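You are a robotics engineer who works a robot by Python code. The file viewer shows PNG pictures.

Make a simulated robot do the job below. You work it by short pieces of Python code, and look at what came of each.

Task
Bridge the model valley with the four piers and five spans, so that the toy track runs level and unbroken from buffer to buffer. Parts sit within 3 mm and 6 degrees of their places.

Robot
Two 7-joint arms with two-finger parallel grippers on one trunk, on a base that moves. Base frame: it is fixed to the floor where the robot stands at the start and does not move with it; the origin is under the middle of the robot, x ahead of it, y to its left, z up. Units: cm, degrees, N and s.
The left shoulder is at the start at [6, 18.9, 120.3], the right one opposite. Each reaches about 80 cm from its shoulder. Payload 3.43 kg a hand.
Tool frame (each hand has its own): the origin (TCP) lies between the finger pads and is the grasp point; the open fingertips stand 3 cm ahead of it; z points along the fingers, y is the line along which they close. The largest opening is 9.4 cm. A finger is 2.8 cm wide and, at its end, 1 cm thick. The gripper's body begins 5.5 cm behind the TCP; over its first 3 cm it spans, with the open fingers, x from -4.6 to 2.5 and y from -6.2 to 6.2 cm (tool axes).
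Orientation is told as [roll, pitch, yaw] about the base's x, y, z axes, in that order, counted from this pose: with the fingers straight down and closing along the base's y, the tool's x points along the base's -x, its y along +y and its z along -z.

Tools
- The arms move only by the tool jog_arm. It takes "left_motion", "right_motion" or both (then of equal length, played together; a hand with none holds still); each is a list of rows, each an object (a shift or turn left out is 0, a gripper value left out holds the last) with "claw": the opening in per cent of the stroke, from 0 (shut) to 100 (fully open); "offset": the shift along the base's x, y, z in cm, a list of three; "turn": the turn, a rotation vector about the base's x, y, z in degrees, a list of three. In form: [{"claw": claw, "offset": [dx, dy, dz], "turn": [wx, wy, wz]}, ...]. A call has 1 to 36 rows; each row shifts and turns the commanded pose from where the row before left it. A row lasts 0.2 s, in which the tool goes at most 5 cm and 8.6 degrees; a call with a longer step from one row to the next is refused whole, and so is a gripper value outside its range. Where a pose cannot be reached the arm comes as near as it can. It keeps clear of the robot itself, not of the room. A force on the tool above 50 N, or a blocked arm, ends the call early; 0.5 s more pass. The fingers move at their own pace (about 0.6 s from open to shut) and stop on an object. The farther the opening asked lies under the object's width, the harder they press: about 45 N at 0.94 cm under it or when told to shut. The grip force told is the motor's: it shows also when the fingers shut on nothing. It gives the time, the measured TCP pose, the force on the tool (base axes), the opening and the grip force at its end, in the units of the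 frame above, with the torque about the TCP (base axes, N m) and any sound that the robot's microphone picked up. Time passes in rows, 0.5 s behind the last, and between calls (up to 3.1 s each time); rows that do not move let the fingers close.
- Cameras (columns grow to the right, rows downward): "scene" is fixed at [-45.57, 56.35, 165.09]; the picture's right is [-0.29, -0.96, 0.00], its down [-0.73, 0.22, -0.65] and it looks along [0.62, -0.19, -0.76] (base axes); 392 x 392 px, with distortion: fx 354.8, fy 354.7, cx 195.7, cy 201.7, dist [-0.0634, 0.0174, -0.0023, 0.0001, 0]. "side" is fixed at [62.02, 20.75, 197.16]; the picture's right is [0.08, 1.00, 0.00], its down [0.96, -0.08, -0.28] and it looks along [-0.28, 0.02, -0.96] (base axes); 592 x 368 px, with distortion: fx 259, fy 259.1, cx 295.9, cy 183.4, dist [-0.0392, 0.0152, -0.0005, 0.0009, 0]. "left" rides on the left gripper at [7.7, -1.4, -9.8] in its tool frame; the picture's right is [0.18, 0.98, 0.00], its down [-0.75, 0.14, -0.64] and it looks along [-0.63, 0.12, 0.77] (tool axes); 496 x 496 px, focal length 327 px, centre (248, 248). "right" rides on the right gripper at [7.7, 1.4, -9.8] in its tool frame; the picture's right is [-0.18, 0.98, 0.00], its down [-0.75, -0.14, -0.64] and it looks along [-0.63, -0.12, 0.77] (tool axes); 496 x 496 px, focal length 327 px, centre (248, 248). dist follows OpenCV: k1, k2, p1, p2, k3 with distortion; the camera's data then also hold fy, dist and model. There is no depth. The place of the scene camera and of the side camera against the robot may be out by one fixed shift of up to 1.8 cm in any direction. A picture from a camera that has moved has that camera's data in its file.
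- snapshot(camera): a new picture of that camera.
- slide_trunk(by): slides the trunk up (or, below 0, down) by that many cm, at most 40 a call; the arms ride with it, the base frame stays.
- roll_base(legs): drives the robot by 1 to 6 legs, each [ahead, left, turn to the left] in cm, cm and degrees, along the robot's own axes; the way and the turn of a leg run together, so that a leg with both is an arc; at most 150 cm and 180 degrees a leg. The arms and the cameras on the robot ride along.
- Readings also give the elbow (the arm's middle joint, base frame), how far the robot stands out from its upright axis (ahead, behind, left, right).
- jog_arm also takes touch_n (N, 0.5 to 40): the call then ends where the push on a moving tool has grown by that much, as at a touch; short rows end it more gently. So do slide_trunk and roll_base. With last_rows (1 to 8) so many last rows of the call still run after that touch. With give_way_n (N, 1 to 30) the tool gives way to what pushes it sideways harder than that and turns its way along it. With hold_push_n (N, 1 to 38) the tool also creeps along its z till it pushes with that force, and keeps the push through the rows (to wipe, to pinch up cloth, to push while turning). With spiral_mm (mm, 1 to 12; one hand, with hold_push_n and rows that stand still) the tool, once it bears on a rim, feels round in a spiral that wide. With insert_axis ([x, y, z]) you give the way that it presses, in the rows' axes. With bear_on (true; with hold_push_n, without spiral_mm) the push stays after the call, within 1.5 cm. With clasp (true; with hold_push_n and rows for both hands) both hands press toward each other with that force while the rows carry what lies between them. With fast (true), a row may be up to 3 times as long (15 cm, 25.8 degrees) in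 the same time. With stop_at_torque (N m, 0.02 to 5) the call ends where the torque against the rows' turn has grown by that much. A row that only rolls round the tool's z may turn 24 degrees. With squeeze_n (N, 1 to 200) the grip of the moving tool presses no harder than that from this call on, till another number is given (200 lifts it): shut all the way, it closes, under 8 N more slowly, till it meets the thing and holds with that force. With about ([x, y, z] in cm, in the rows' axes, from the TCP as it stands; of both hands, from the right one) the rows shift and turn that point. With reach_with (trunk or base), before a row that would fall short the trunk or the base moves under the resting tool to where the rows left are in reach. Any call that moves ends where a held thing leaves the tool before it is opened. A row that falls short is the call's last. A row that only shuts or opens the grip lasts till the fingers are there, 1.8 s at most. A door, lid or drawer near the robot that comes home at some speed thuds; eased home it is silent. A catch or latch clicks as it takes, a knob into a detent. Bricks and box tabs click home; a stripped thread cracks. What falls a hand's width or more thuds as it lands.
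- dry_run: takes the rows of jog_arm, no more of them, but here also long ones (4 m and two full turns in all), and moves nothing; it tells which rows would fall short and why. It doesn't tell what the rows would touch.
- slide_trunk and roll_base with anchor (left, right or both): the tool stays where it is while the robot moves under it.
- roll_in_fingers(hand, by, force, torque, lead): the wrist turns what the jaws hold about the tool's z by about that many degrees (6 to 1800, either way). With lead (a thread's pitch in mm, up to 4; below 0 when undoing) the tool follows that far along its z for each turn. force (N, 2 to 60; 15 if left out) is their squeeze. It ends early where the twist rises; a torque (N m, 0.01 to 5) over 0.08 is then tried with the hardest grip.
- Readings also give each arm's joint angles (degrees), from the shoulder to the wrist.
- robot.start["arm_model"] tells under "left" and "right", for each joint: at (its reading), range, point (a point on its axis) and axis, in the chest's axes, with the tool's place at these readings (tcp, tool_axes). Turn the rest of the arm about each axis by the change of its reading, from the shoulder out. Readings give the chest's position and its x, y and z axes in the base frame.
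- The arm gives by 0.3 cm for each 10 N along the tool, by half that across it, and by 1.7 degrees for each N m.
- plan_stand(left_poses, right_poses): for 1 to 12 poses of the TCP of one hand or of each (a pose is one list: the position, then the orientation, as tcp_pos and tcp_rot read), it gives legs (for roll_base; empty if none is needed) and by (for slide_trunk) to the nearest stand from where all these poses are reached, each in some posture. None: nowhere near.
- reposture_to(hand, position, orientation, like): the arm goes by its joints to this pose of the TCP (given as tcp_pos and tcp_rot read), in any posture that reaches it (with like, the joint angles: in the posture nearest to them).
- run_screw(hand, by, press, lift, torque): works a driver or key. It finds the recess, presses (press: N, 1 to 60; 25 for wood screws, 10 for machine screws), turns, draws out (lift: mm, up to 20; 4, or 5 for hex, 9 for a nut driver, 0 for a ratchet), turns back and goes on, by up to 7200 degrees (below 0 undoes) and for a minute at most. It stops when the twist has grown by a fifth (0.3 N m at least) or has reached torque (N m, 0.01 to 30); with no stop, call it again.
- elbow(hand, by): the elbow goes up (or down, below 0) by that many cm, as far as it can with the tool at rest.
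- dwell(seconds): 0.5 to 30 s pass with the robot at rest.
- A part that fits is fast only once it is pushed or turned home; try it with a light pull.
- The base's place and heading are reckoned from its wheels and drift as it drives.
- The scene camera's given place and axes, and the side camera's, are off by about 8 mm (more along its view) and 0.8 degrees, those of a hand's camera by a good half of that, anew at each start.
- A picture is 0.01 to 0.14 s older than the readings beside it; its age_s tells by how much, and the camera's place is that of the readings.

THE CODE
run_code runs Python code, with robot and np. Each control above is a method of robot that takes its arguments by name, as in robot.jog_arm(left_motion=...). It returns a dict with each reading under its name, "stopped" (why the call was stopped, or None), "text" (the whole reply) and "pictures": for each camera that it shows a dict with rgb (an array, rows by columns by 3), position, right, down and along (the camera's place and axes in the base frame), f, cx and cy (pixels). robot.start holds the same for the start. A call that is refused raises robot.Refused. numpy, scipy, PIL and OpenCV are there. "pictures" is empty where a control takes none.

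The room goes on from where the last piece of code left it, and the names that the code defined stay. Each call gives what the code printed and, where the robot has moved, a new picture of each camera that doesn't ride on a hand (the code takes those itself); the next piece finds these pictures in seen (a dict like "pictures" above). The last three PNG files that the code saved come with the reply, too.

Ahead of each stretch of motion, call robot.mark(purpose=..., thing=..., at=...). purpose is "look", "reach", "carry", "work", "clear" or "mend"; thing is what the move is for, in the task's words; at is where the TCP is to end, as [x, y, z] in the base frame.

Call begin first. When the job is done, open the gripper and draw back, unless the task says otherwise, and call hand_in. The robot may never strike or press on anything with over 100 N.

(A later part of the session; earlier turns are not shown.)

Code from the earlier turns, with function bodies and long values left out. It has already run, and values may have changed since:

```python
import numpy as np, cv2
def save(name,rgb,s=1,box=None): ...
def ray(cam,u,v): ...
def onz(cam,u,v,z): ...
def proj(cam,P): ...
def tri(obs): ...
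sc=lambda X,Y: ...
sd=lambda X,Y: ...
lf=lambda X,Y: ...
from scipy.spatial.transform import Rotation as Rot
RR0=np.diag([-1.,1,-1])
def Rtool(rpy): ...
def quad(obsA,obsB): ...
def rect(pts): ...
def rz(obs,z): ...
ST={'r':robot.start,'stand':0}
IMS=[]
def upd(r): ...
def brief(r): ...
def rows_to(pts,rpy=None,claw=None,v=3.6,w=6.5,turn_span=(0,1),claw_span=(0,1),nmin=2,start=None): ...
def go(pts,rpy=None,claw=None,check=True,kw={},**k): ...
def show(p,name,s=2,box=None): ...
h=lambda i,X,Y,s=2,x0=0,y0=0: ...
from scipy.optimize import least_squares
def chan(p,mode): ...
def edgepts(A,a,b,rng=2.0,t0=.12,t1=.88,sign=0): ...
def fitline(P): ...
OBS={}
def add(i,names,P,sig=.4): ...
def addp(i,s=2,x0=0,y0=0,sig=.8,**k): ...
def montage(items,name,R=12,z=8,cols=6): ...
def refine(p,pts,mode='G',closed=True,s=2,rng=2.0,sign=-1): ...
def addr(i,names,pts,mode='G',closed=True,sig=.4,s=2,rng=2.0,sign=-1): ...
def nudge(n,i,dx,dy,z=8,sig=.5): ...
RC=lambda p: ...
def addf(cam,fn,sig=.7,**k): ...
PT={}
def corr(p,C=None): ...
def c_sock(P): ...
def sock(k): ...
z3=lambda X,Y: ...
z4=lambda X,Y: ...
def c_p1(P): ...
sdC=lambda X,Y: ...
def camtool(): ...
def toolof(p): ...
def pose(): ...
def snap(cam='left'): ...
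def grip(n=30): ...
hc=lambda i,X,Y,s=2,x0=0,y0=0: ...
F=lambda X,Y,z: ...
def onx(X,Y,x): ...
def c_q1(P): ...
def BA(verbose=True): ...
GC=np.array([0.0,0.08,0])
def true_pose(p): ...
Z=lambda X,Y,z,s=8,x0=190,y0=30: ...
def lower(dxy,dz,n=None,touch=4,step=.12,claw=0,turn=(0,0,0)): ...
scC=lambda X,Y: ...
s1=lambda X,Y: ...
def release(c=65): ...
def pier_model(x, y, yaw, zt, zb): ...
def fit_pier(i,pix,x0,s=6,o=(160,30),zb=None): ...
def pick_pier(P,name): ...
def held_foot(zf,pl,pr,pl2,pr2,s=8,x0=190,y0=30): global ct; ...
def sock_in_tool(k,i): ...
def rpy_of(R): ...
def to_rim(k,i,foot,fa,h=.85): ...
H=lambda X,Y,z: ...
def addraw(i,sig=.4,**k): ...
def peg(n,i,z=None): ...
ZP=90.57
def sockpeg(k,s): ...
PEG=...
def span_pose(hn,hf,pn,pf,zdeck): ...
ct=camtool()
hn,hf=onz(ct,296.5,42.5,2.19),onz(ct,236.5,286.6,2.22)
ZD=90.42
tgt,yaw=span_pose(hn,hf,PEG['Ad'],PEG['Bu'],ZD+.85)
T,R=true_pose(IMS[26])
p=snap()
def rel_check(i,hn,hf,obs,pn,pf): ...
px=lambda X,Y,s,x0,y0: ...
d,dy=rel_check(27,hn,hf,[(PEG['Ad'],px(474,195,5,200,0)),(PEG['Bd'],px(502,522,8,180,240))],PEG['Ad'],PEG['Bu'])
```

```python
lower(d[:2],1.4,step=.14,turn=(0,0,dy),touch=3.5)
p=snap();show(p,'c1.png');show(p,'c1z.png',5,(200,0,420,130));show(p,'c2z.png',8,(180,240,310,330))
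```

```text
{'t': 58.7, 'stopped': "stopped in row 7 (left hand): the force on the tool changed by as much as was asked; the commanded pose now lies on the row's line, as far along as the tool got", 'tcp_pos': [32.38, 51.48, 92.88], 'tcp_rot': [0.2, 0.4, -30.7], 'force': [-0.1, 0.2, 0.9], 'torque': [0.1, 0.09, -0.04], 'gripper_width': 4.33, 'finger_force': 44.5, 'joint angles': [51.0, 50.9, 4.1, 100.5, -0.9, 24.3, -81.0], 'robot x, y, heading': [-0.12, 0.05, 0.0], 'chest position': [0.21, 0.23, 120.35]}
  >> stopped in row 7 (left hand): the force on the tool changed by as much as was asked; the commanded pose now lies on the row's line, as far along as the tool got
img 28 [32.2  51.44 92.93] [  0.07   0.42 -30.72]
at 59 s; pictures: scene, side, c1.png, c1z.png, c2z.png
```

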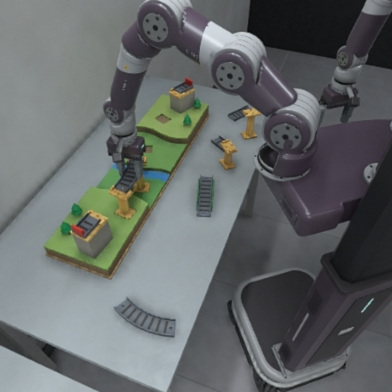

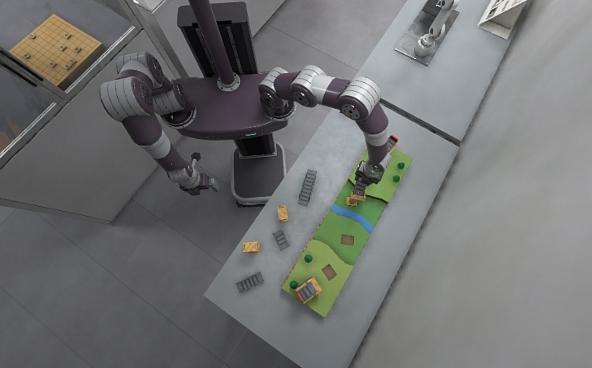

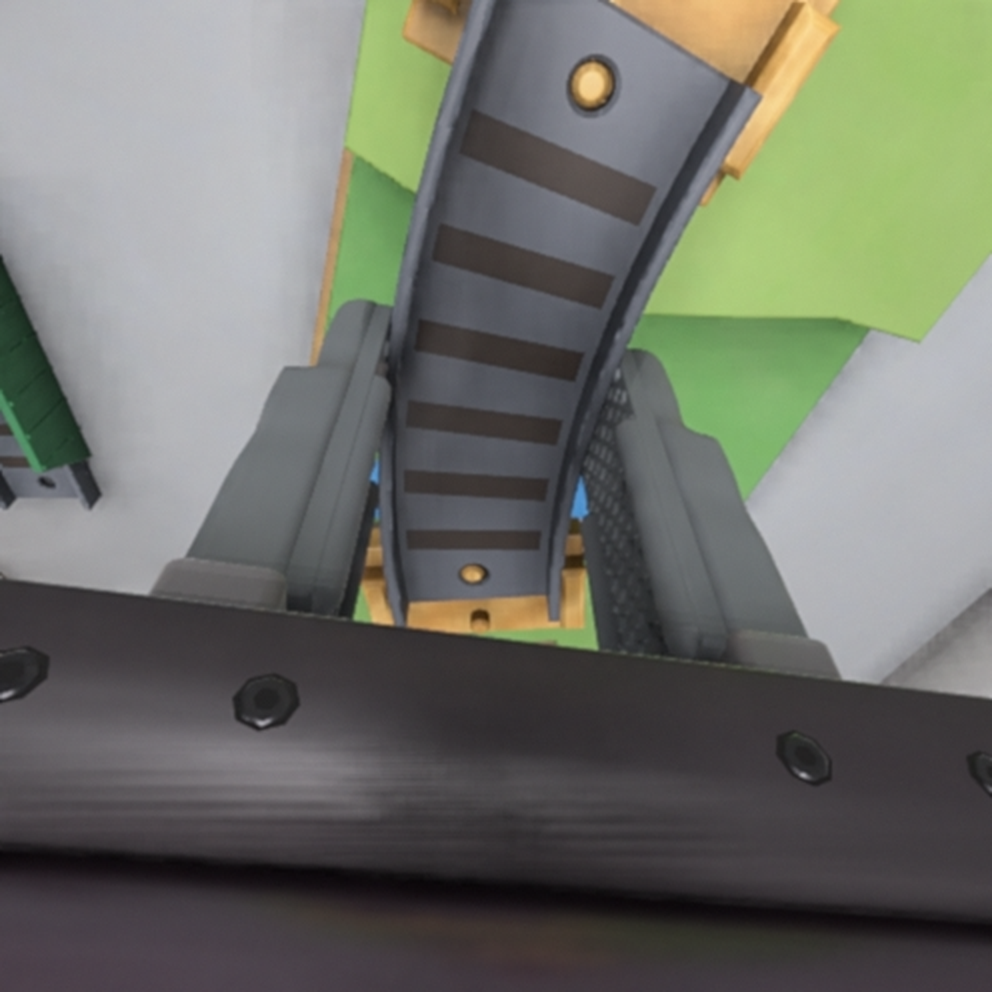

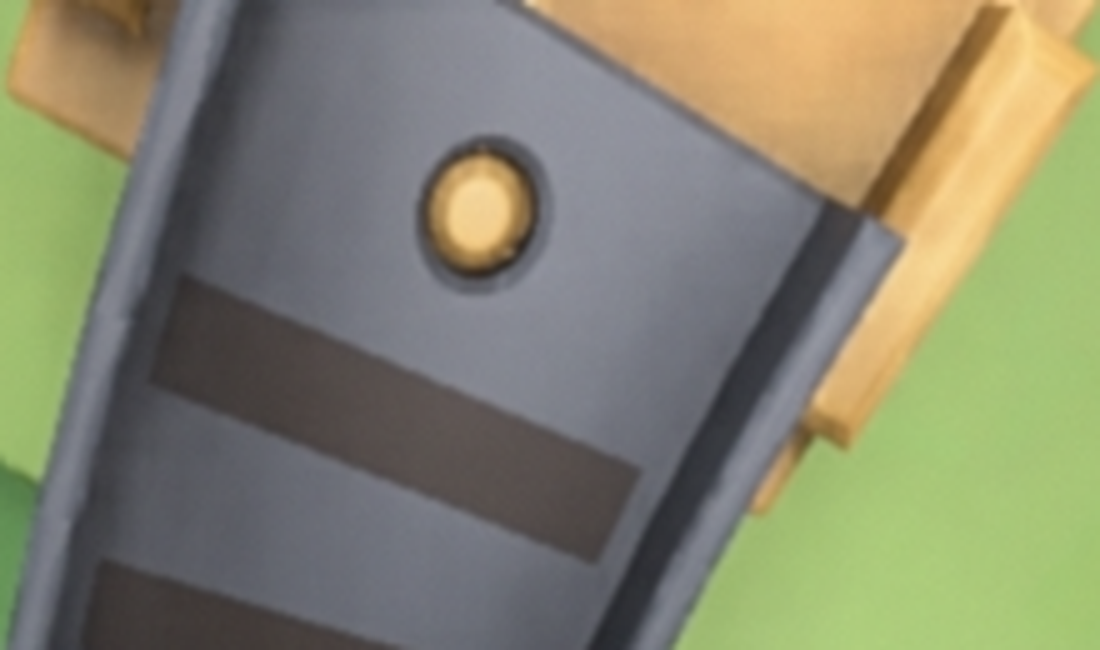

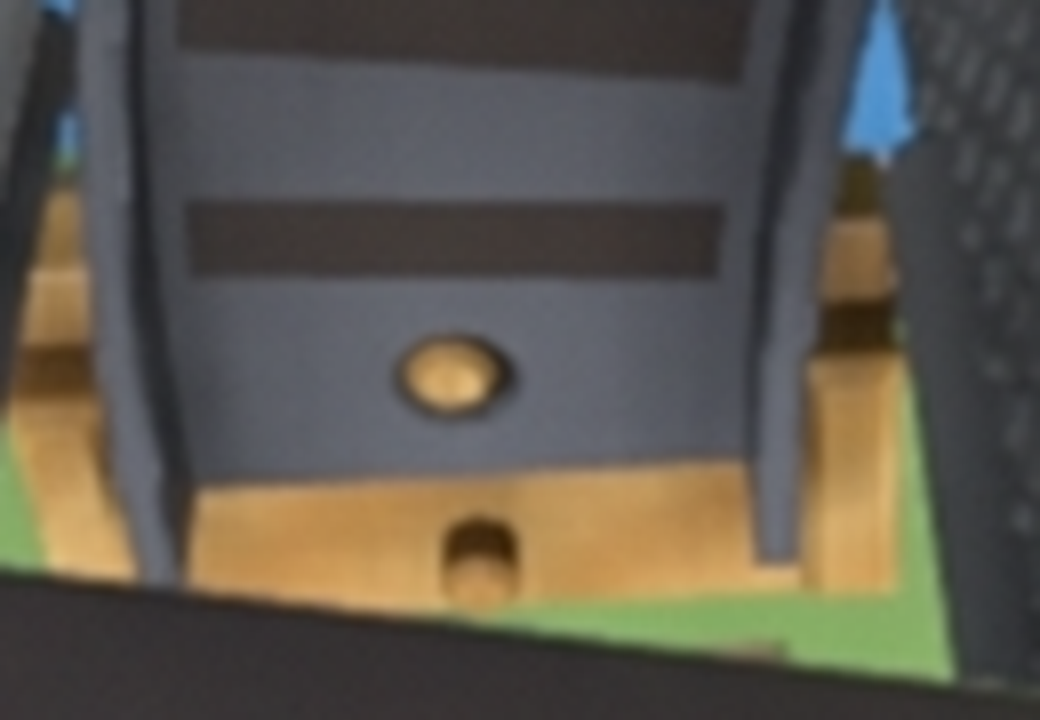

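```python
T,rpy=pose()
robot.mark(purpose='clear',thing='small curved span',at=(T+[0,0,4]).tolist())
release(66)
p=snap();show(p,'c1.png');show(p,'c1z.png',5,(200,0,420,130));show(p,'c2z.png',8,(180,240,310,330))
ct=camtool();print(proj(ct,[[-5.6,.6,2.2],[-5.6,.6,2.7],[-7.7,1.1,2.2],[-7.7,1.1,2.7]]))
for n,q in[('S4',[(260,81),(316,240)])]:
    a,b=[onz(*hc(0,*k),77.3) for k in q];print(n,a,b,np.linalg.norm(a-b),np.degrees(np.arctan2(*(b-a)[1::-1])))
print(np.linalg.norm(PEG['Ab1']-PEG['Au']),PEG['Ab1'],PEG['Au'])
print('S3',onz(*hc(26,117,145),77.3),PT['S3b'],np.linalg.norm(PEG['Bd']-sockpeg('C',-1)))
print('P3',tri([scC(835,345),sdC(415,719)]),rz([s1(390,612),s1(463,603),s1(488,728),s1(413,742)],85.1))
print('P4',tri([scC(928,208),sdC(257,884)]),rz([s1(116,898),s1(250,892),s1(252,975),s1(118,980)],87.9))
print('S5',onz(*s1(93,1258),77.3),onz(*s1(255,1182),77.3))
print(sockpeg('C',1),sockpeg('D',-1),sockpeg('D',1),tri([scC(620,137),sdC(578,1078)]),PT['S1a'],PT['S1b'])
```

```text
{'t': 59.3, 'stopped': None, 'tcp_pos': [32.35, 51.51, 92.84], 'tcp_rot': [0.1, 0.4, -30.7], 'force': [0.4, 0.8, -0.1], 'torque': [0.0, -0.01, 0.03], 'gripper_width': 6.23, 'finger_force': 0.2, 'joint angles': [51.1, 51.0, 4.1, 100.5, -0.9, 24.4, -81.1], 'robot x, y, heading': [-0.12, 0.05, 0.0], 'chest position': [0.22, 0.25, 120.35]}
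img 29 [32.17 51.47 92.89] [ -0.01   0.45 -30.73]
[[236.55 286.71]
 [236.79 279.96]
 [239.04 312.81]
 [239.21 306.03]]
S4 [50.04 13.5  77.3 ] [55.88 15.77 77.3 ] 6.270127770031071 21.233050849769775
9.295527354383989 [19.58 63.02 90.58] [26.02 56.32 90.57]
S3 [22.3  31.84 77.3 ] [37.   26.12 77.08] 15.933552434564586
P3 (array([42.63, 16.42, 85.23]), [0.08, 0.08]) (array([42.63, 16.39, 85.1 ]), np.float64(4.04), np.float64(94.1), np.float64(7.08), np.float64(6.6))
P4 (array([55.57,  2.69, 88.17]), [0.14, 0.14]) (array([55.66,  2.6 , 87.9 ]), np.float64(6.85), np.float64(87.7), np.float64(4.12), np.float64(-0.8))
S5 [71.68 -4.78 77.3 ] [68.47  4.15 77.3 ]
[56.84 43.59 90.57] [67.9  34.89 90.57] [68.99 32.99 90.57] (array([72.48, 27.51, 89.82]), [0.28, 0.28]) [-1.68 61.54 77.21] [-11.08  50.97  77.49]
at 59 s; pictures: scene, side, c1.png, c1z.png, c2z.png
```

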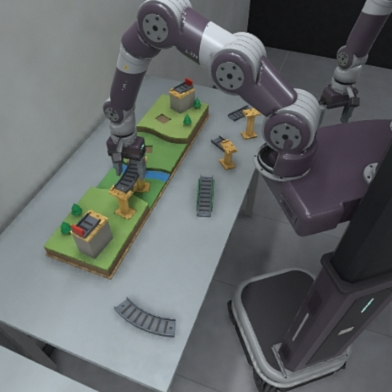

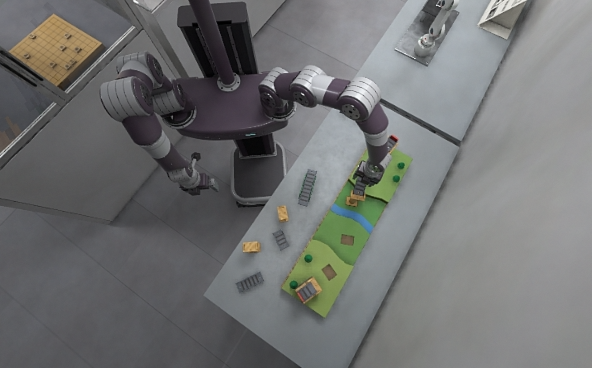

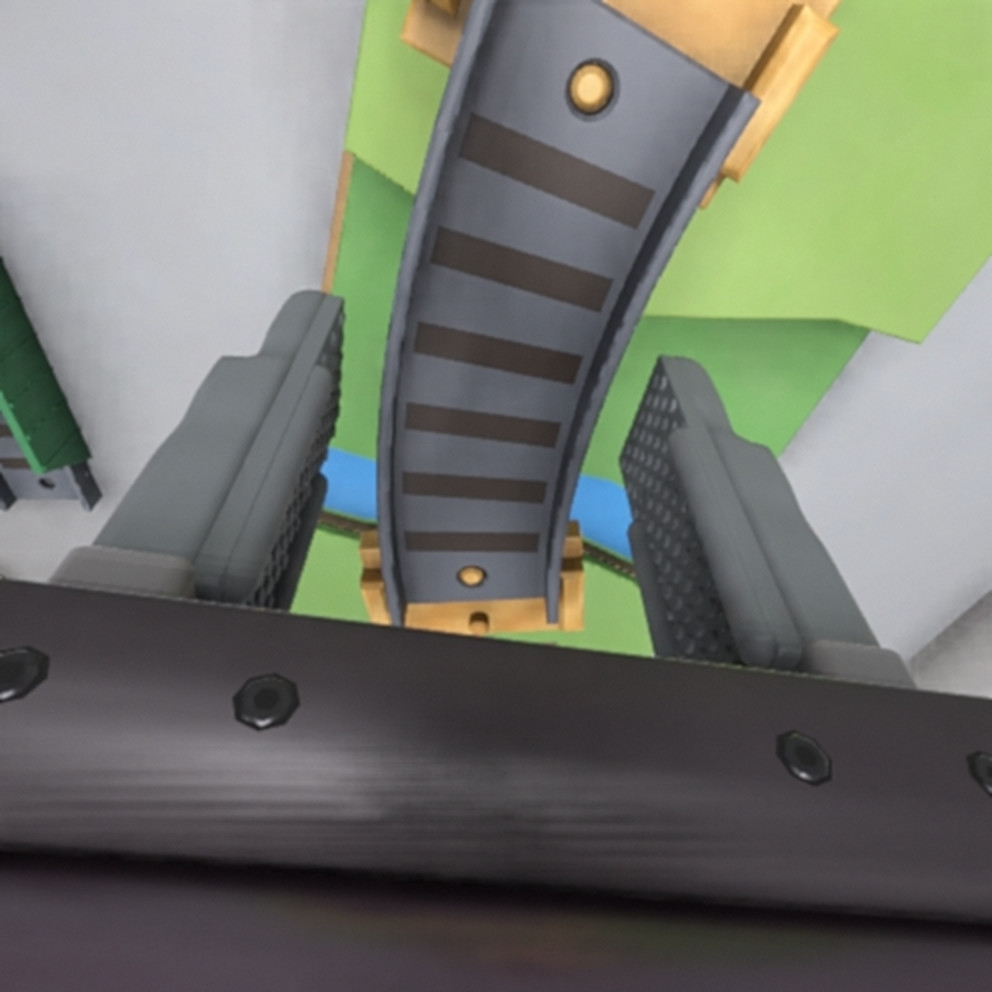

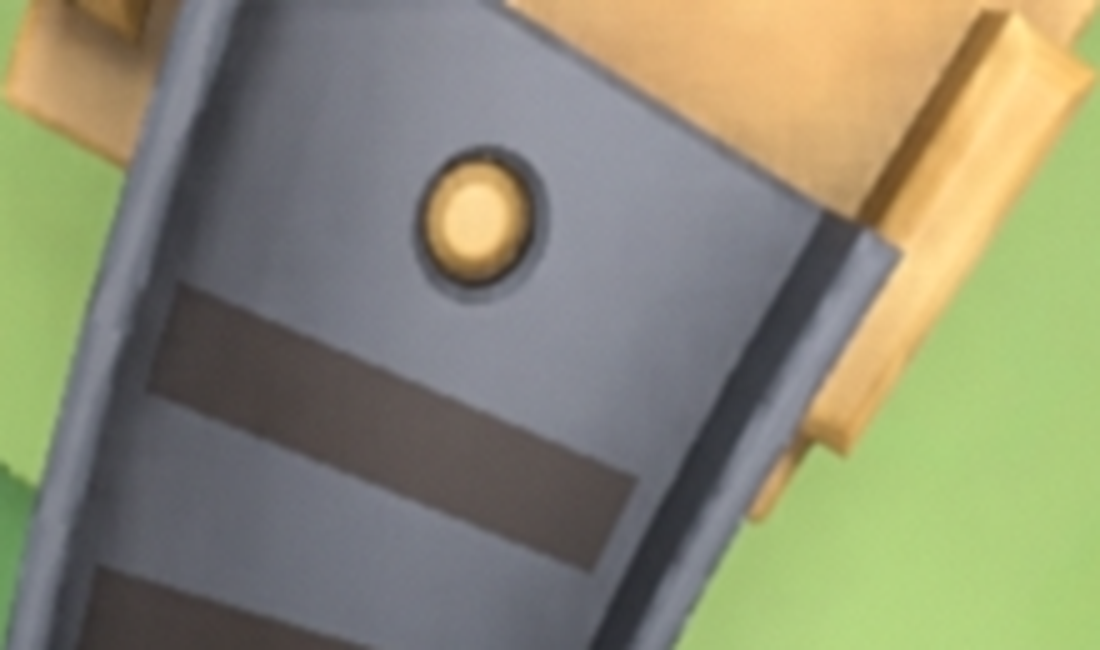

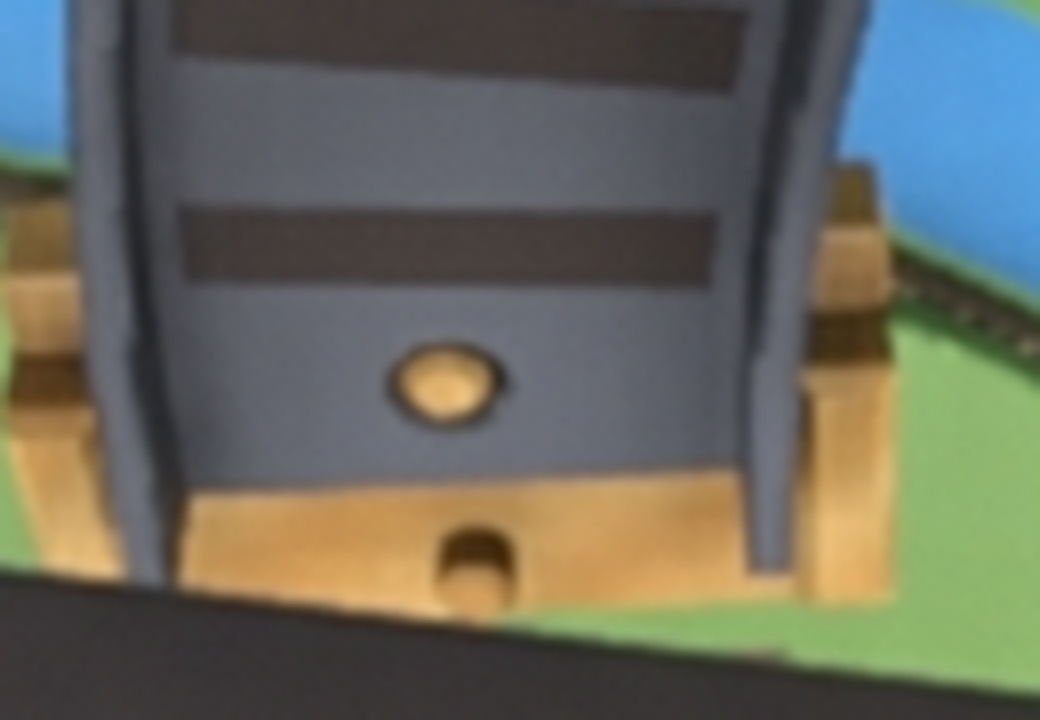

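```python
poses=[[42.6,16.4,84,0,0,6.6],[68.4,33.9,92,0,0,29.8],[55.6,2.7,87,0,0,88],[55.75,43.9,93,0,0,74.5],[53,14.6,79,0,0,21],[70.7,30.2,95,0,0,-60],[70,-.3,79,0,0,-70],[22.8,59.7,95,0,0,-46],[-6,56,79,0,0,48],[63,40,95,0,0,-38],[29.65,29,79,0,0,-21],[47,46.3,95,0,0,-15]]
print(robot.plan_stand(left_poses=poses)['text'])
T,rpy=pose()
for sh in[(15,-6.4),(16,-5.5)]:
    print('shift',sh)
    for q in poses:
        tg=np.array(q[:3])-[sh[0],sh[1],0];mid=np.array([tg[0],tg[1],max(tg[2],95)])
        rows=rows_to([T+[0,0,3],mid,tg] if tg[2]<95 else [T+[0,0,3],tg],q[3:],v=4.9,w=8.5)
        t=robot.dry_run(left_motion=rows)['text'];print(q,'ok' if 'every row' in t else t[:260])
```

```text
legs: [[15.0, -7.5, 0.0]]
by: 0.0
shift (15, -6.4)
[42.6, 16.4, 84, 0, 0, 6.6] ok
[68.4, 33.9, 92, 0, 0, 29.8] ok
[55.6, 2.7, 87, 0, 0, 88] ok
[55.75, 43.9, 93, 0, 0, 74.5] ok
[53, 14.6, 79, 0, 0, 21] ok
[70.7, 30.2, 95, 0, 0, -60] ok
[70, -0.3, 79, 0, 0, -70] ok
[22.8, 59.7, 95, 0, 0, -46] ok
[-6, 56, 79, 0, 0, 48] ok
[63, 40, 95, 0, 0, -38] ok
[29.65, 29, 79, 0, 0, -21] ok
[47, 46.3, 95, 0, 0, -15] ok
shift (16, -5.5)
[42.6, 16.4, 84, 0, 0, 6.6] ok
[68.4, 33.9, 92, 0, 0, 29.8] ok
[55.6, 2.7, 87, 0, 0, 88] ok
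[55.75, 43.9, 93, 0, 0, 74.5] ok
[53, 14.6, 79, 0, 0, 21] ok
[70.7, 30.2, 95, 0, 0, -60] ok
[70, -0.3, 79, 0, 0, -70] ok
[22.8, 59.7, 95, 0, 0, -46] ok
[-6, 56, 79, 0, 0, 48] ok
[63, 40, 95, 0, 0, -38] ok
[29.65, 29, 79, 0, 0, -21] ok
[47, 46.3, 95, 0, 0, -15] ok
at 59 s; pictures: scene, side
```

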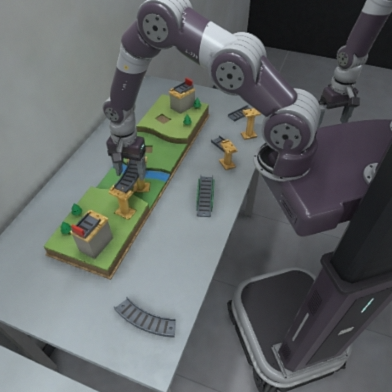

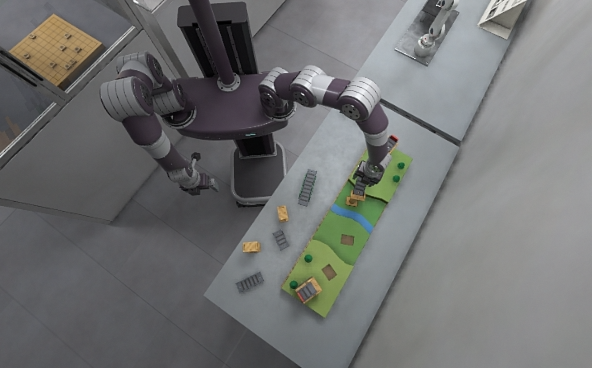

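```python
T,rpy=pose()
go([T+[0,0,3],T+[-1,-2,6.5]],(0,0,-20),v=2.5,turn_span=(.5,1))
p=snap();show(p,'c1.png')
robot.mark(purpose='reach',thing='shortest pier',at=[42.6,16.4,84.3])
r=upd(robot.roll_base(legs=[[15,-6.5,0]]));brief(r);ST['stand']=1
p=snap();show(p,'c2.png')
```

```text
{'t': 60.8, 'stopped': None, 'tcp_pos': [31.35, 49.35, 99.37], 'tcp_rot': [0.2, -0.1, -19.8], 'force': [0.2, -0.2, -0.4], 'torque': [-0.03, 0.01, 0.01], 'gripper_width': 6.23, 'finger_force': 0.0, 'joint angles': [50.5, 39.3, 3.5, 108.6, 0.1, 28.3, -70.5], 'robot x, y, heading': [-0.12, 0.05, 0.0], 'chest position': [0.21, 0.23, 120.35]}
img 30 [31.19 49.38 99.44] [  0.32  -0.13 -19.79]
{'t': 62.6, 'stopped': None, 'tcp_pos': [46.34, 42.97, 99.34], 'tcp_rot': [0.2, 0.0, -19.7], 'force': [-0.1, -0.4, 0.1], 'torque': [-0.01, 0.0, -0.01], 'gripper_width': 6.23, 'finger_force': 0.1, 'joint angles': [50.5, 39.3, 3.4, 108.5, 0.1, 28.4, -70.6], 'robot x, y, heading': [15.37, -6.44, -0.0], 'chest position': [15.28, -6.42, 120.35]}
img 31 [46.26 42.8  99.35] [  0.2   -0.07 -19.86]
at 63 s; pictures: scene, side, c1.png, c2.png
```

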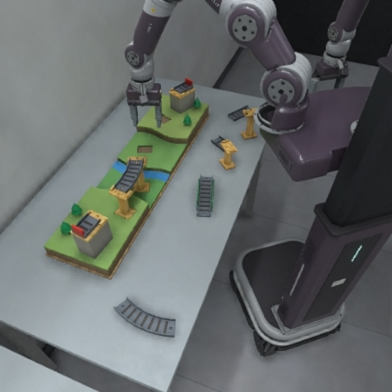

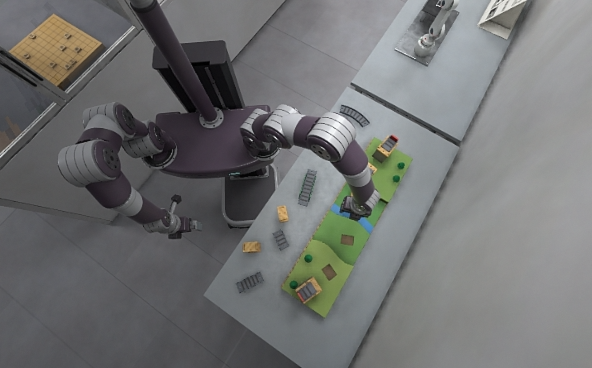

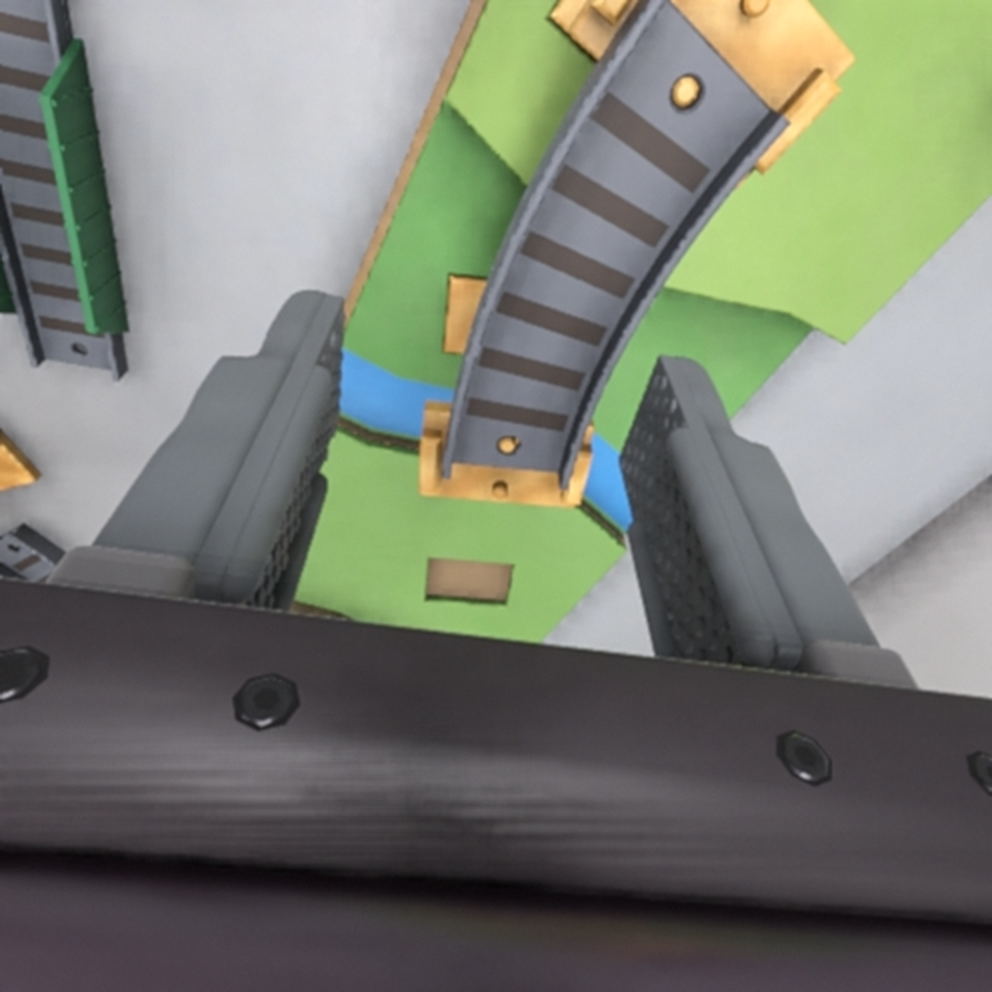

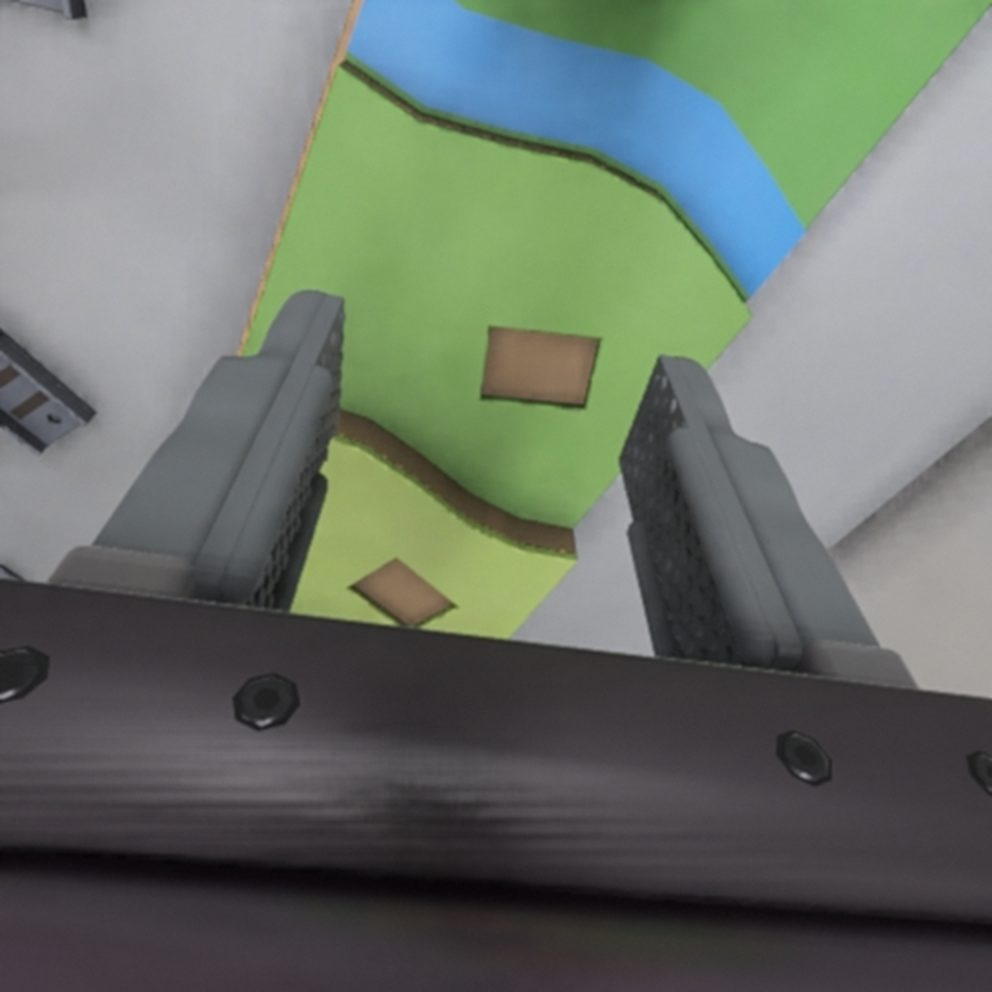

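```python
for p in IMS[:31]: p['stand']=1
IMS[31]['stand']=0;ST['stand']=0
addr(30,'C0 C1 C2 C3',[(427,559),(513,563),(507,605),(425,601)])
addp(30,B0=(446,274),B3=(444,351),abF=(845,344),S3b=(79,349),Apu=(755,4),Apd=(686,91),Bpu=(507,445),Bpd=(500,491),S4a=(13,548),sig=.6)
OBS.pop(('Apu',30))
addr(31,'C0 C1 C2 C3',[(488,325),(602,338),(586,409),(481,401)])
addr(31,'D0 D1 D2 D3',[(396,558),(459,606),(411,627),(349,587)])
addp(31,rv3=(806,231),cdF=(577,558),S4b=(55,419),sig=.6)
addp(0,S4a=(260,81),S4b=(316,240),sig=.5)
SD=BA()
for k in 'ABCD': print(k,sock(k))
for n in 'Apd Bpu Bpd Ab1peg S4a S4b S3b S1a S1b'.split(): print(n,PT[n])
s1=lambda X,Y:(corr('side'),228+(X+.5)/8-.5,130+(Y+.5)/8-.5)
print('P3',tri([scC(835,345),sdC(415,719)]),rz([s1(390,612),s1(463,603),s1(488,728),s1(413,742)],85.1))
print('P4',tri([scC(928,208),sdC(257,884)]),rz([s1(116,898),s1(250,892),s1(252,975),s1(118,980)],87.9))
```

```text
cost 330.6 dof 458
X [ 0.04  0.59  0.5   0.12  0.26 -0.22 -0.11] +- [0.03 0.03 0.03 0.08 0.07 0.06 0.13] X tool [-0.75  0.18 -0.  ] stand {1: array([ 0.03, -0.1 , -0.25]), 0: array([0., 0., 0.])}
scene rms 0.55  [('P1b3', [-1.6, -0.9])]
7 rms 0.4 [-0.03  0.02 -0.   -0.07  0.02 -0.06] [('Q1c0', [0.8, 0.7])]
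16 rms 0.63 [ 0.03  0.04  0.04  0.11 -0.11  0.02] [('abN', [0.2, 1.9])]
18 rms 0.51 [-0.07 -0.01 -0.01 -0.03  0.17 -0.02] [('B1', [0.6, -1.7])]
19 rms 0.4 [ 0.03  0.02 -0.04 -0.03  0.02 -0.1 ] [('A3', [0.8, 0.5])]
26 rms 0.94 [ 0.06 -0.05 -0.05 -0.08 -0.03  0.16] [('A3', [-1.5, 1.5]), ('B2', [0.9, -1.1])]
30 rms 0.36 [-0.01 -0.04 -0.04  0.02  0.01 -0.01] []
31 rms 0.34 [ 0.    0.    0.02 -0.02 -0.04  0.  ] []
A (array([26.92, 55.51, 81.08]), np.float64(5.54), np.float64(44.1), np.float64(4.18), np.float64(-45.9))
B (array([38.42, 48.59, 78.41]), np.float64(5.54), np.float64(74.3), np.float64(4.18), np.float64(-15.5))
C (array([55.81, 43.69, 79.56]), np.float64(5.55), np.float64(74.1), np.float64(4.17), np.float64(-15.8))
D (array([68.44, 33.71, 82.37]), np.float64(5.53), np.float64(29.4), np.float64(4.17), np.float64(-60.6))
Apd [27.71 54.75 90.51]
Bpu [37.4  48.83 90.59]
Bpd [39.5  48.29 90.55]
Ab1peg [19.74 63.01 90.58]
S4a [49.98 13.3  77.16]
S4b [55.95 15.54 77.02]
S3b [36.98 26.06 77.16]
S1a [-1.53 61.62 77.21]
S1b [-10.97  51.08  77.48]
P3 (array([42.57, 16.33, 85.23]), [0.08, 0.08]) (array([42.57, 16.3 , 85.1 ]), np.float64(4.04), np.float64(93.9), np.float64(7.08), np.float64(6.3))
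P4 (array([55.45,  2.55, 88.16]), [0.15, 0.15]) (array([55.54,  2.46, 87.9 ]), np.float64(6.85), np.float64(87.5), np.float64(4.12), np.float64(-1.0))
at 63 s; pictures: none, as the robot has not moved
```

```python
go([(43.5,23,95),(42.6,16.35,91)],(0,0,6.3),claw=68)
show(snap(),'d1.png'); show(IMS[-1],'d1z.png',6,(160,30,330,230))
```

```text
{'t': 65.8, 'stopped': None, 'tcp_pos': [42.39, 16.57, 91.09], 'tcp_rot': [0.1, -0.1, 6.1], 'force': [-0.4, -0.1, -0.4], 'torque': [-0.01, -0.03, 0.03], 'gripper_width': 6.33, 'finger_force': 0.1, 'joint angles': [11.0, 33.4, 26.2, 132.9, -0.1, -12.7, -5.0], 'robot x, y, heading': [15.36, -6.44, -0.0], 'chest position': [15.29, -6.52, 120.33]}
img 32 [42.34 16.49 91.08] [ 0.02 -0.14  6.12]
at 66 s; pictures: scene, side, d1.png, d1z.png
```

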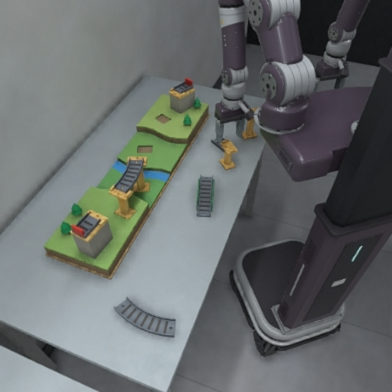

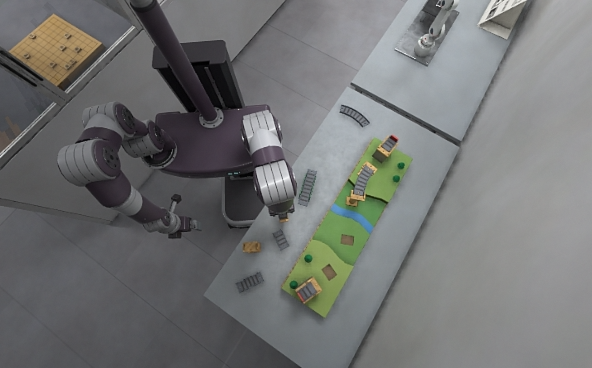

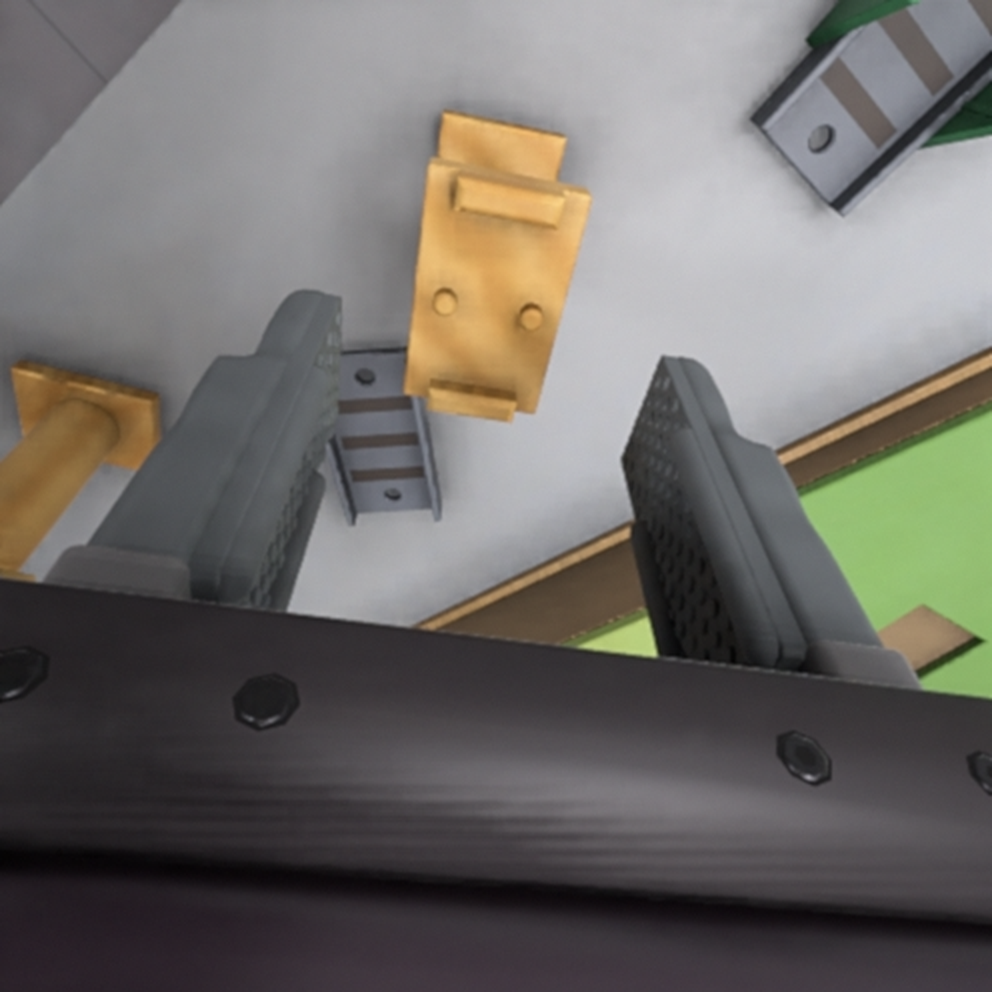

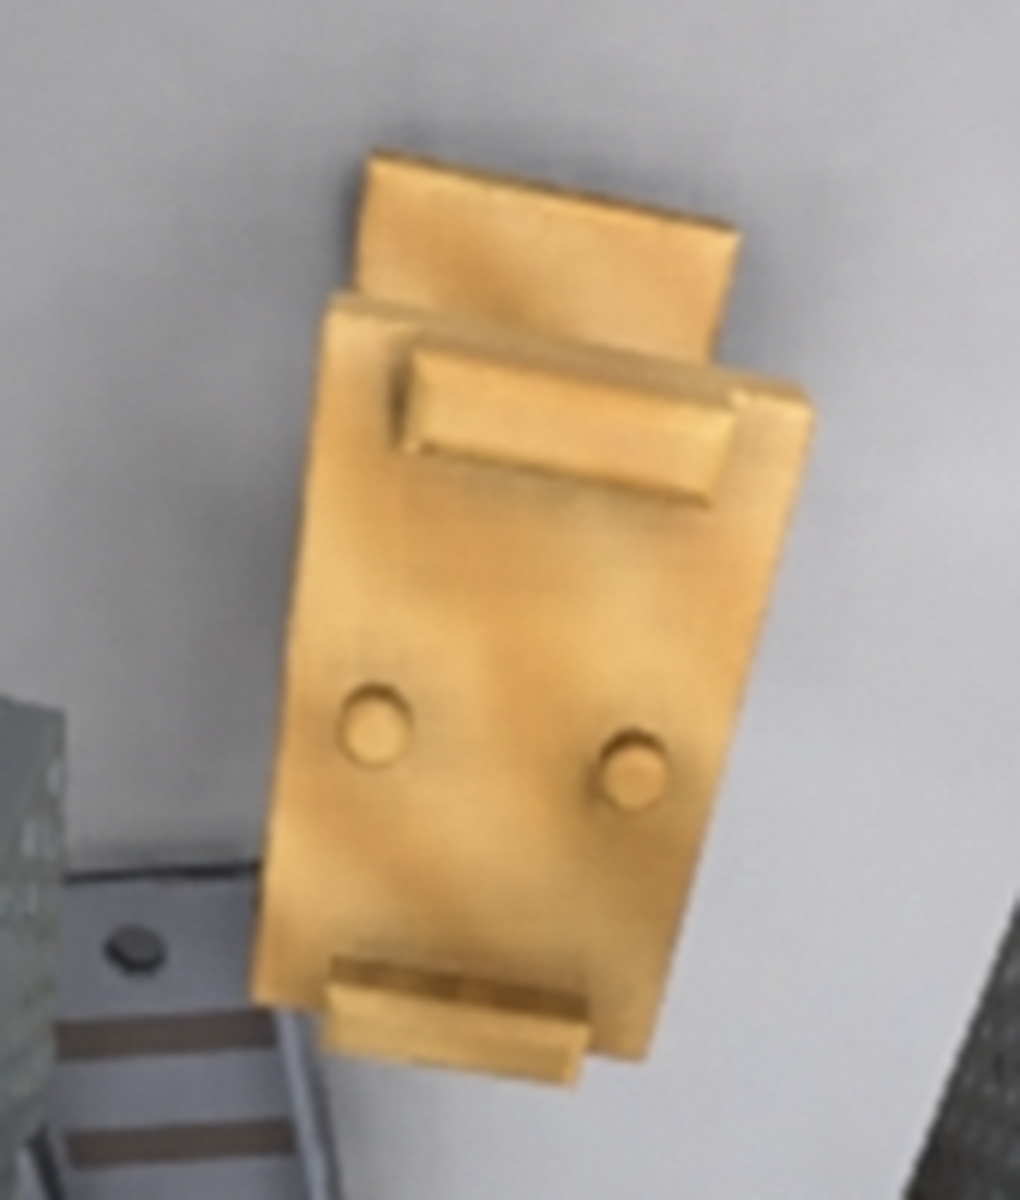

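```python
addp(32,S4a=(365,377),S4b=(393,494),S3b=(821,138),C0=(922,604),C1=(988,641),sig=.5)
SD=BA()
zfoot=(PT['Q1b0'][2]+PT['Q1b3'][2])/2-.05
P3=fit_pier(32,[(325,314),(817,408),(645,1062),(250,1003),(376,735),(634,781),(370,157),(742,234)],[42.6,16.4,6,85.1])
print('height',P3[3]-zfoot,'top at D',P3[3]-zfoot+sock('D')[0][2],'top at B',11.8+sock('B')[0][2])
print('tree',tri([scC(668,218),hc(0,507,516)]),tri([sdC(541,942),hc(0,507,516)]))
```

```text
cost 335.5 dof 468
X [ 0.04  0.59  0.5   0.14  0.24 -0.21 -0.1 ] +- [0.03 0.03 0.03 0.08 0.07 0.06 0.12] X tool [-0.75  0.18 -0.  ] stand {1: array([-0.  , -0.11, -0.19]), 0: array([0., 0., 0.])}
scene rms 0.55  [('P1b3', [-1.6, -0.9])]
7 rms 0.39 [-0.03  0.02 -0.   -0.06  0.02 -0.06] [('Q1c0', [0.8, 0.7])]
16 rms 0.64 [ 0.03  0.04  0.04  0.12 -0.12  0.02] [('abN', [0.2, 2.0])]
18 rms 0.51 [-0.07 -0.01 -0.01 -0.03  0.17 -0.02] [('B1', [0.6, -1.7])]
19 rms 0.4 [ 0.03  0.02 -0.04 -0.03  0.02 -0.1 ] [('A3', [0.8, 0.5])]
26 rms 0.94 [ 0.07 -0.05 -0.06 -0.06 -0.03  0.15] [('A3', [-1.5, 1.5]), ('B2', [0.9, -1.0])]
30 rms 0.37 [-0.01 -0.04 -0.04  0.03 -0.01 -0.02] []
31 rms 0.36 [-0.02  0.01  0.02 -0.02 -0.01  0.04] []
32 rms 0.19 [ 0.02 -0.   -0.03 -0.07  0.01 -0.08] []
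pier x,y,yaw,ztop [42.21 16.33  6.5  85.05] res [-0.2  0.1  0.1  0.8  0.4 -0.   0.1 -0.6 -0.3  0.   0.1 -0.1 -0.4 -0.3  0.2 -0. ]
height 7.584410360448814 top at D 89.97642773444399 top at B 90.20784711477158
tree (array([62.25, 25.69, 87.  ]), [0.02, 0.02]) (array([61.95, 25.47, 87.33]), [0.15, 0.15])
at 66 s; pictures: none, as the robot has not moved
```

```python
def pick_pier(P,name,i):
    yaw=P[2]; tgt=np.array([P[0],P[1],P[3]-.8])-Rtool([0,0,yaw])@GC
    robot.mark(purpose='reach',thing=name,at=tgt.tolist());T,R=true_pose(IMS[i])
    go([tgt+[0,0,3.5],tgt],(0,0,yaw),claw=60,v=2.0,turn_span=(0,.6),start=(T,rpy_of(R)))
    p=snap();show(p,'e0.png')
    r=grip(200); assert 3.9<r['left_gripper_width']<4.4
    return p
pg=pick_pier(P3,'shortest pier',32)
T,_=pose();D=sock('D');print(D)
robot.mark(purpose='carry',thing='shortest pier',at=[68.4,33.7,89.3])
go([T+[0.1,0.1,2.5],T+[4,5,8],(55,31.5,94.2),(63,34.6,94.2),(68.44,33.72,93.2)],(0,0,D[2]),claw=0,turn_span=(.15,.95))
show(snap(),'c1.png'); show(IMS[-1],'c1z.png',8,(190,30,320,170))
```

```text
{'t': 67.5, 'stopped': None, 'tcp_pos': [42.45, 16.16, 84.2], 'tcp_rot': [0.5, 0.1, 7.0], 'force': [0.7, -0.3, -0.1], 'torque': [0.01, -0.01, -0.01], 'gripper_width': 5.62, 'finger_force': 0.0, 'joint angles': [9.8, 46.3, 31.3, 122.5, 1.3, -20.1, -4.2], 'robot x, y, heading': [15.36, -6.44, -0.0], 'chest position': [15.3, -6.52, 120.33]}
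img 33 [42.36 16.21 84.36] [0.52 0.08 7.05]
{'t': 68.4, 'stopped': None, 'tcp_pos': [42.49, 16.19, 84.19], 'tcp_rot': [0.3, 0.2, 7.0], 'force': [0.9, 1.7, 2.5], 'torque': [0.02, -0.05, 0.02], 'gripper_width': 4.12, 'finger_force': 45.3, 'joint angles': [10.0, 46.4, 31.3, 122.5, 1.1, -20.1, -4.1], 'robot x, y, heading': [15.36, -6.44, -0.0], 'chest position': [15.3, -6.51, 120.34]}
(array([68.37, 33.73, 82.39]), np.float64(5.52), np.float64(29.4), np.float64(4.17), np.float64(-60.6))
{'t': 72.3, 'stopped': None, 'tcp_pos': [68.46, 33.81, 92.99], 'tcp_rot': [-0.3, 0.1, 29.0], 'force': [-0.2, 0.0, -0.4], 'torque': [0.01, -0.04, -0.01], 'gripper_width': 4.12, 'finger_force': 45.1, 'joint angles': [24.3, 65.5, -0.1, 69.9, 0.5, 44.6, 4.2], 'robot x, y, heading': [15.36, -6.44, -0.0], 'chest position': [15.36, -6.47, 120.35]}
img 34 [68.38 33.66 93.12] [-0.24  0.04 29.02]
at 72 s; pictures: scene, side, e0.png, c1.png, c1z.png
```

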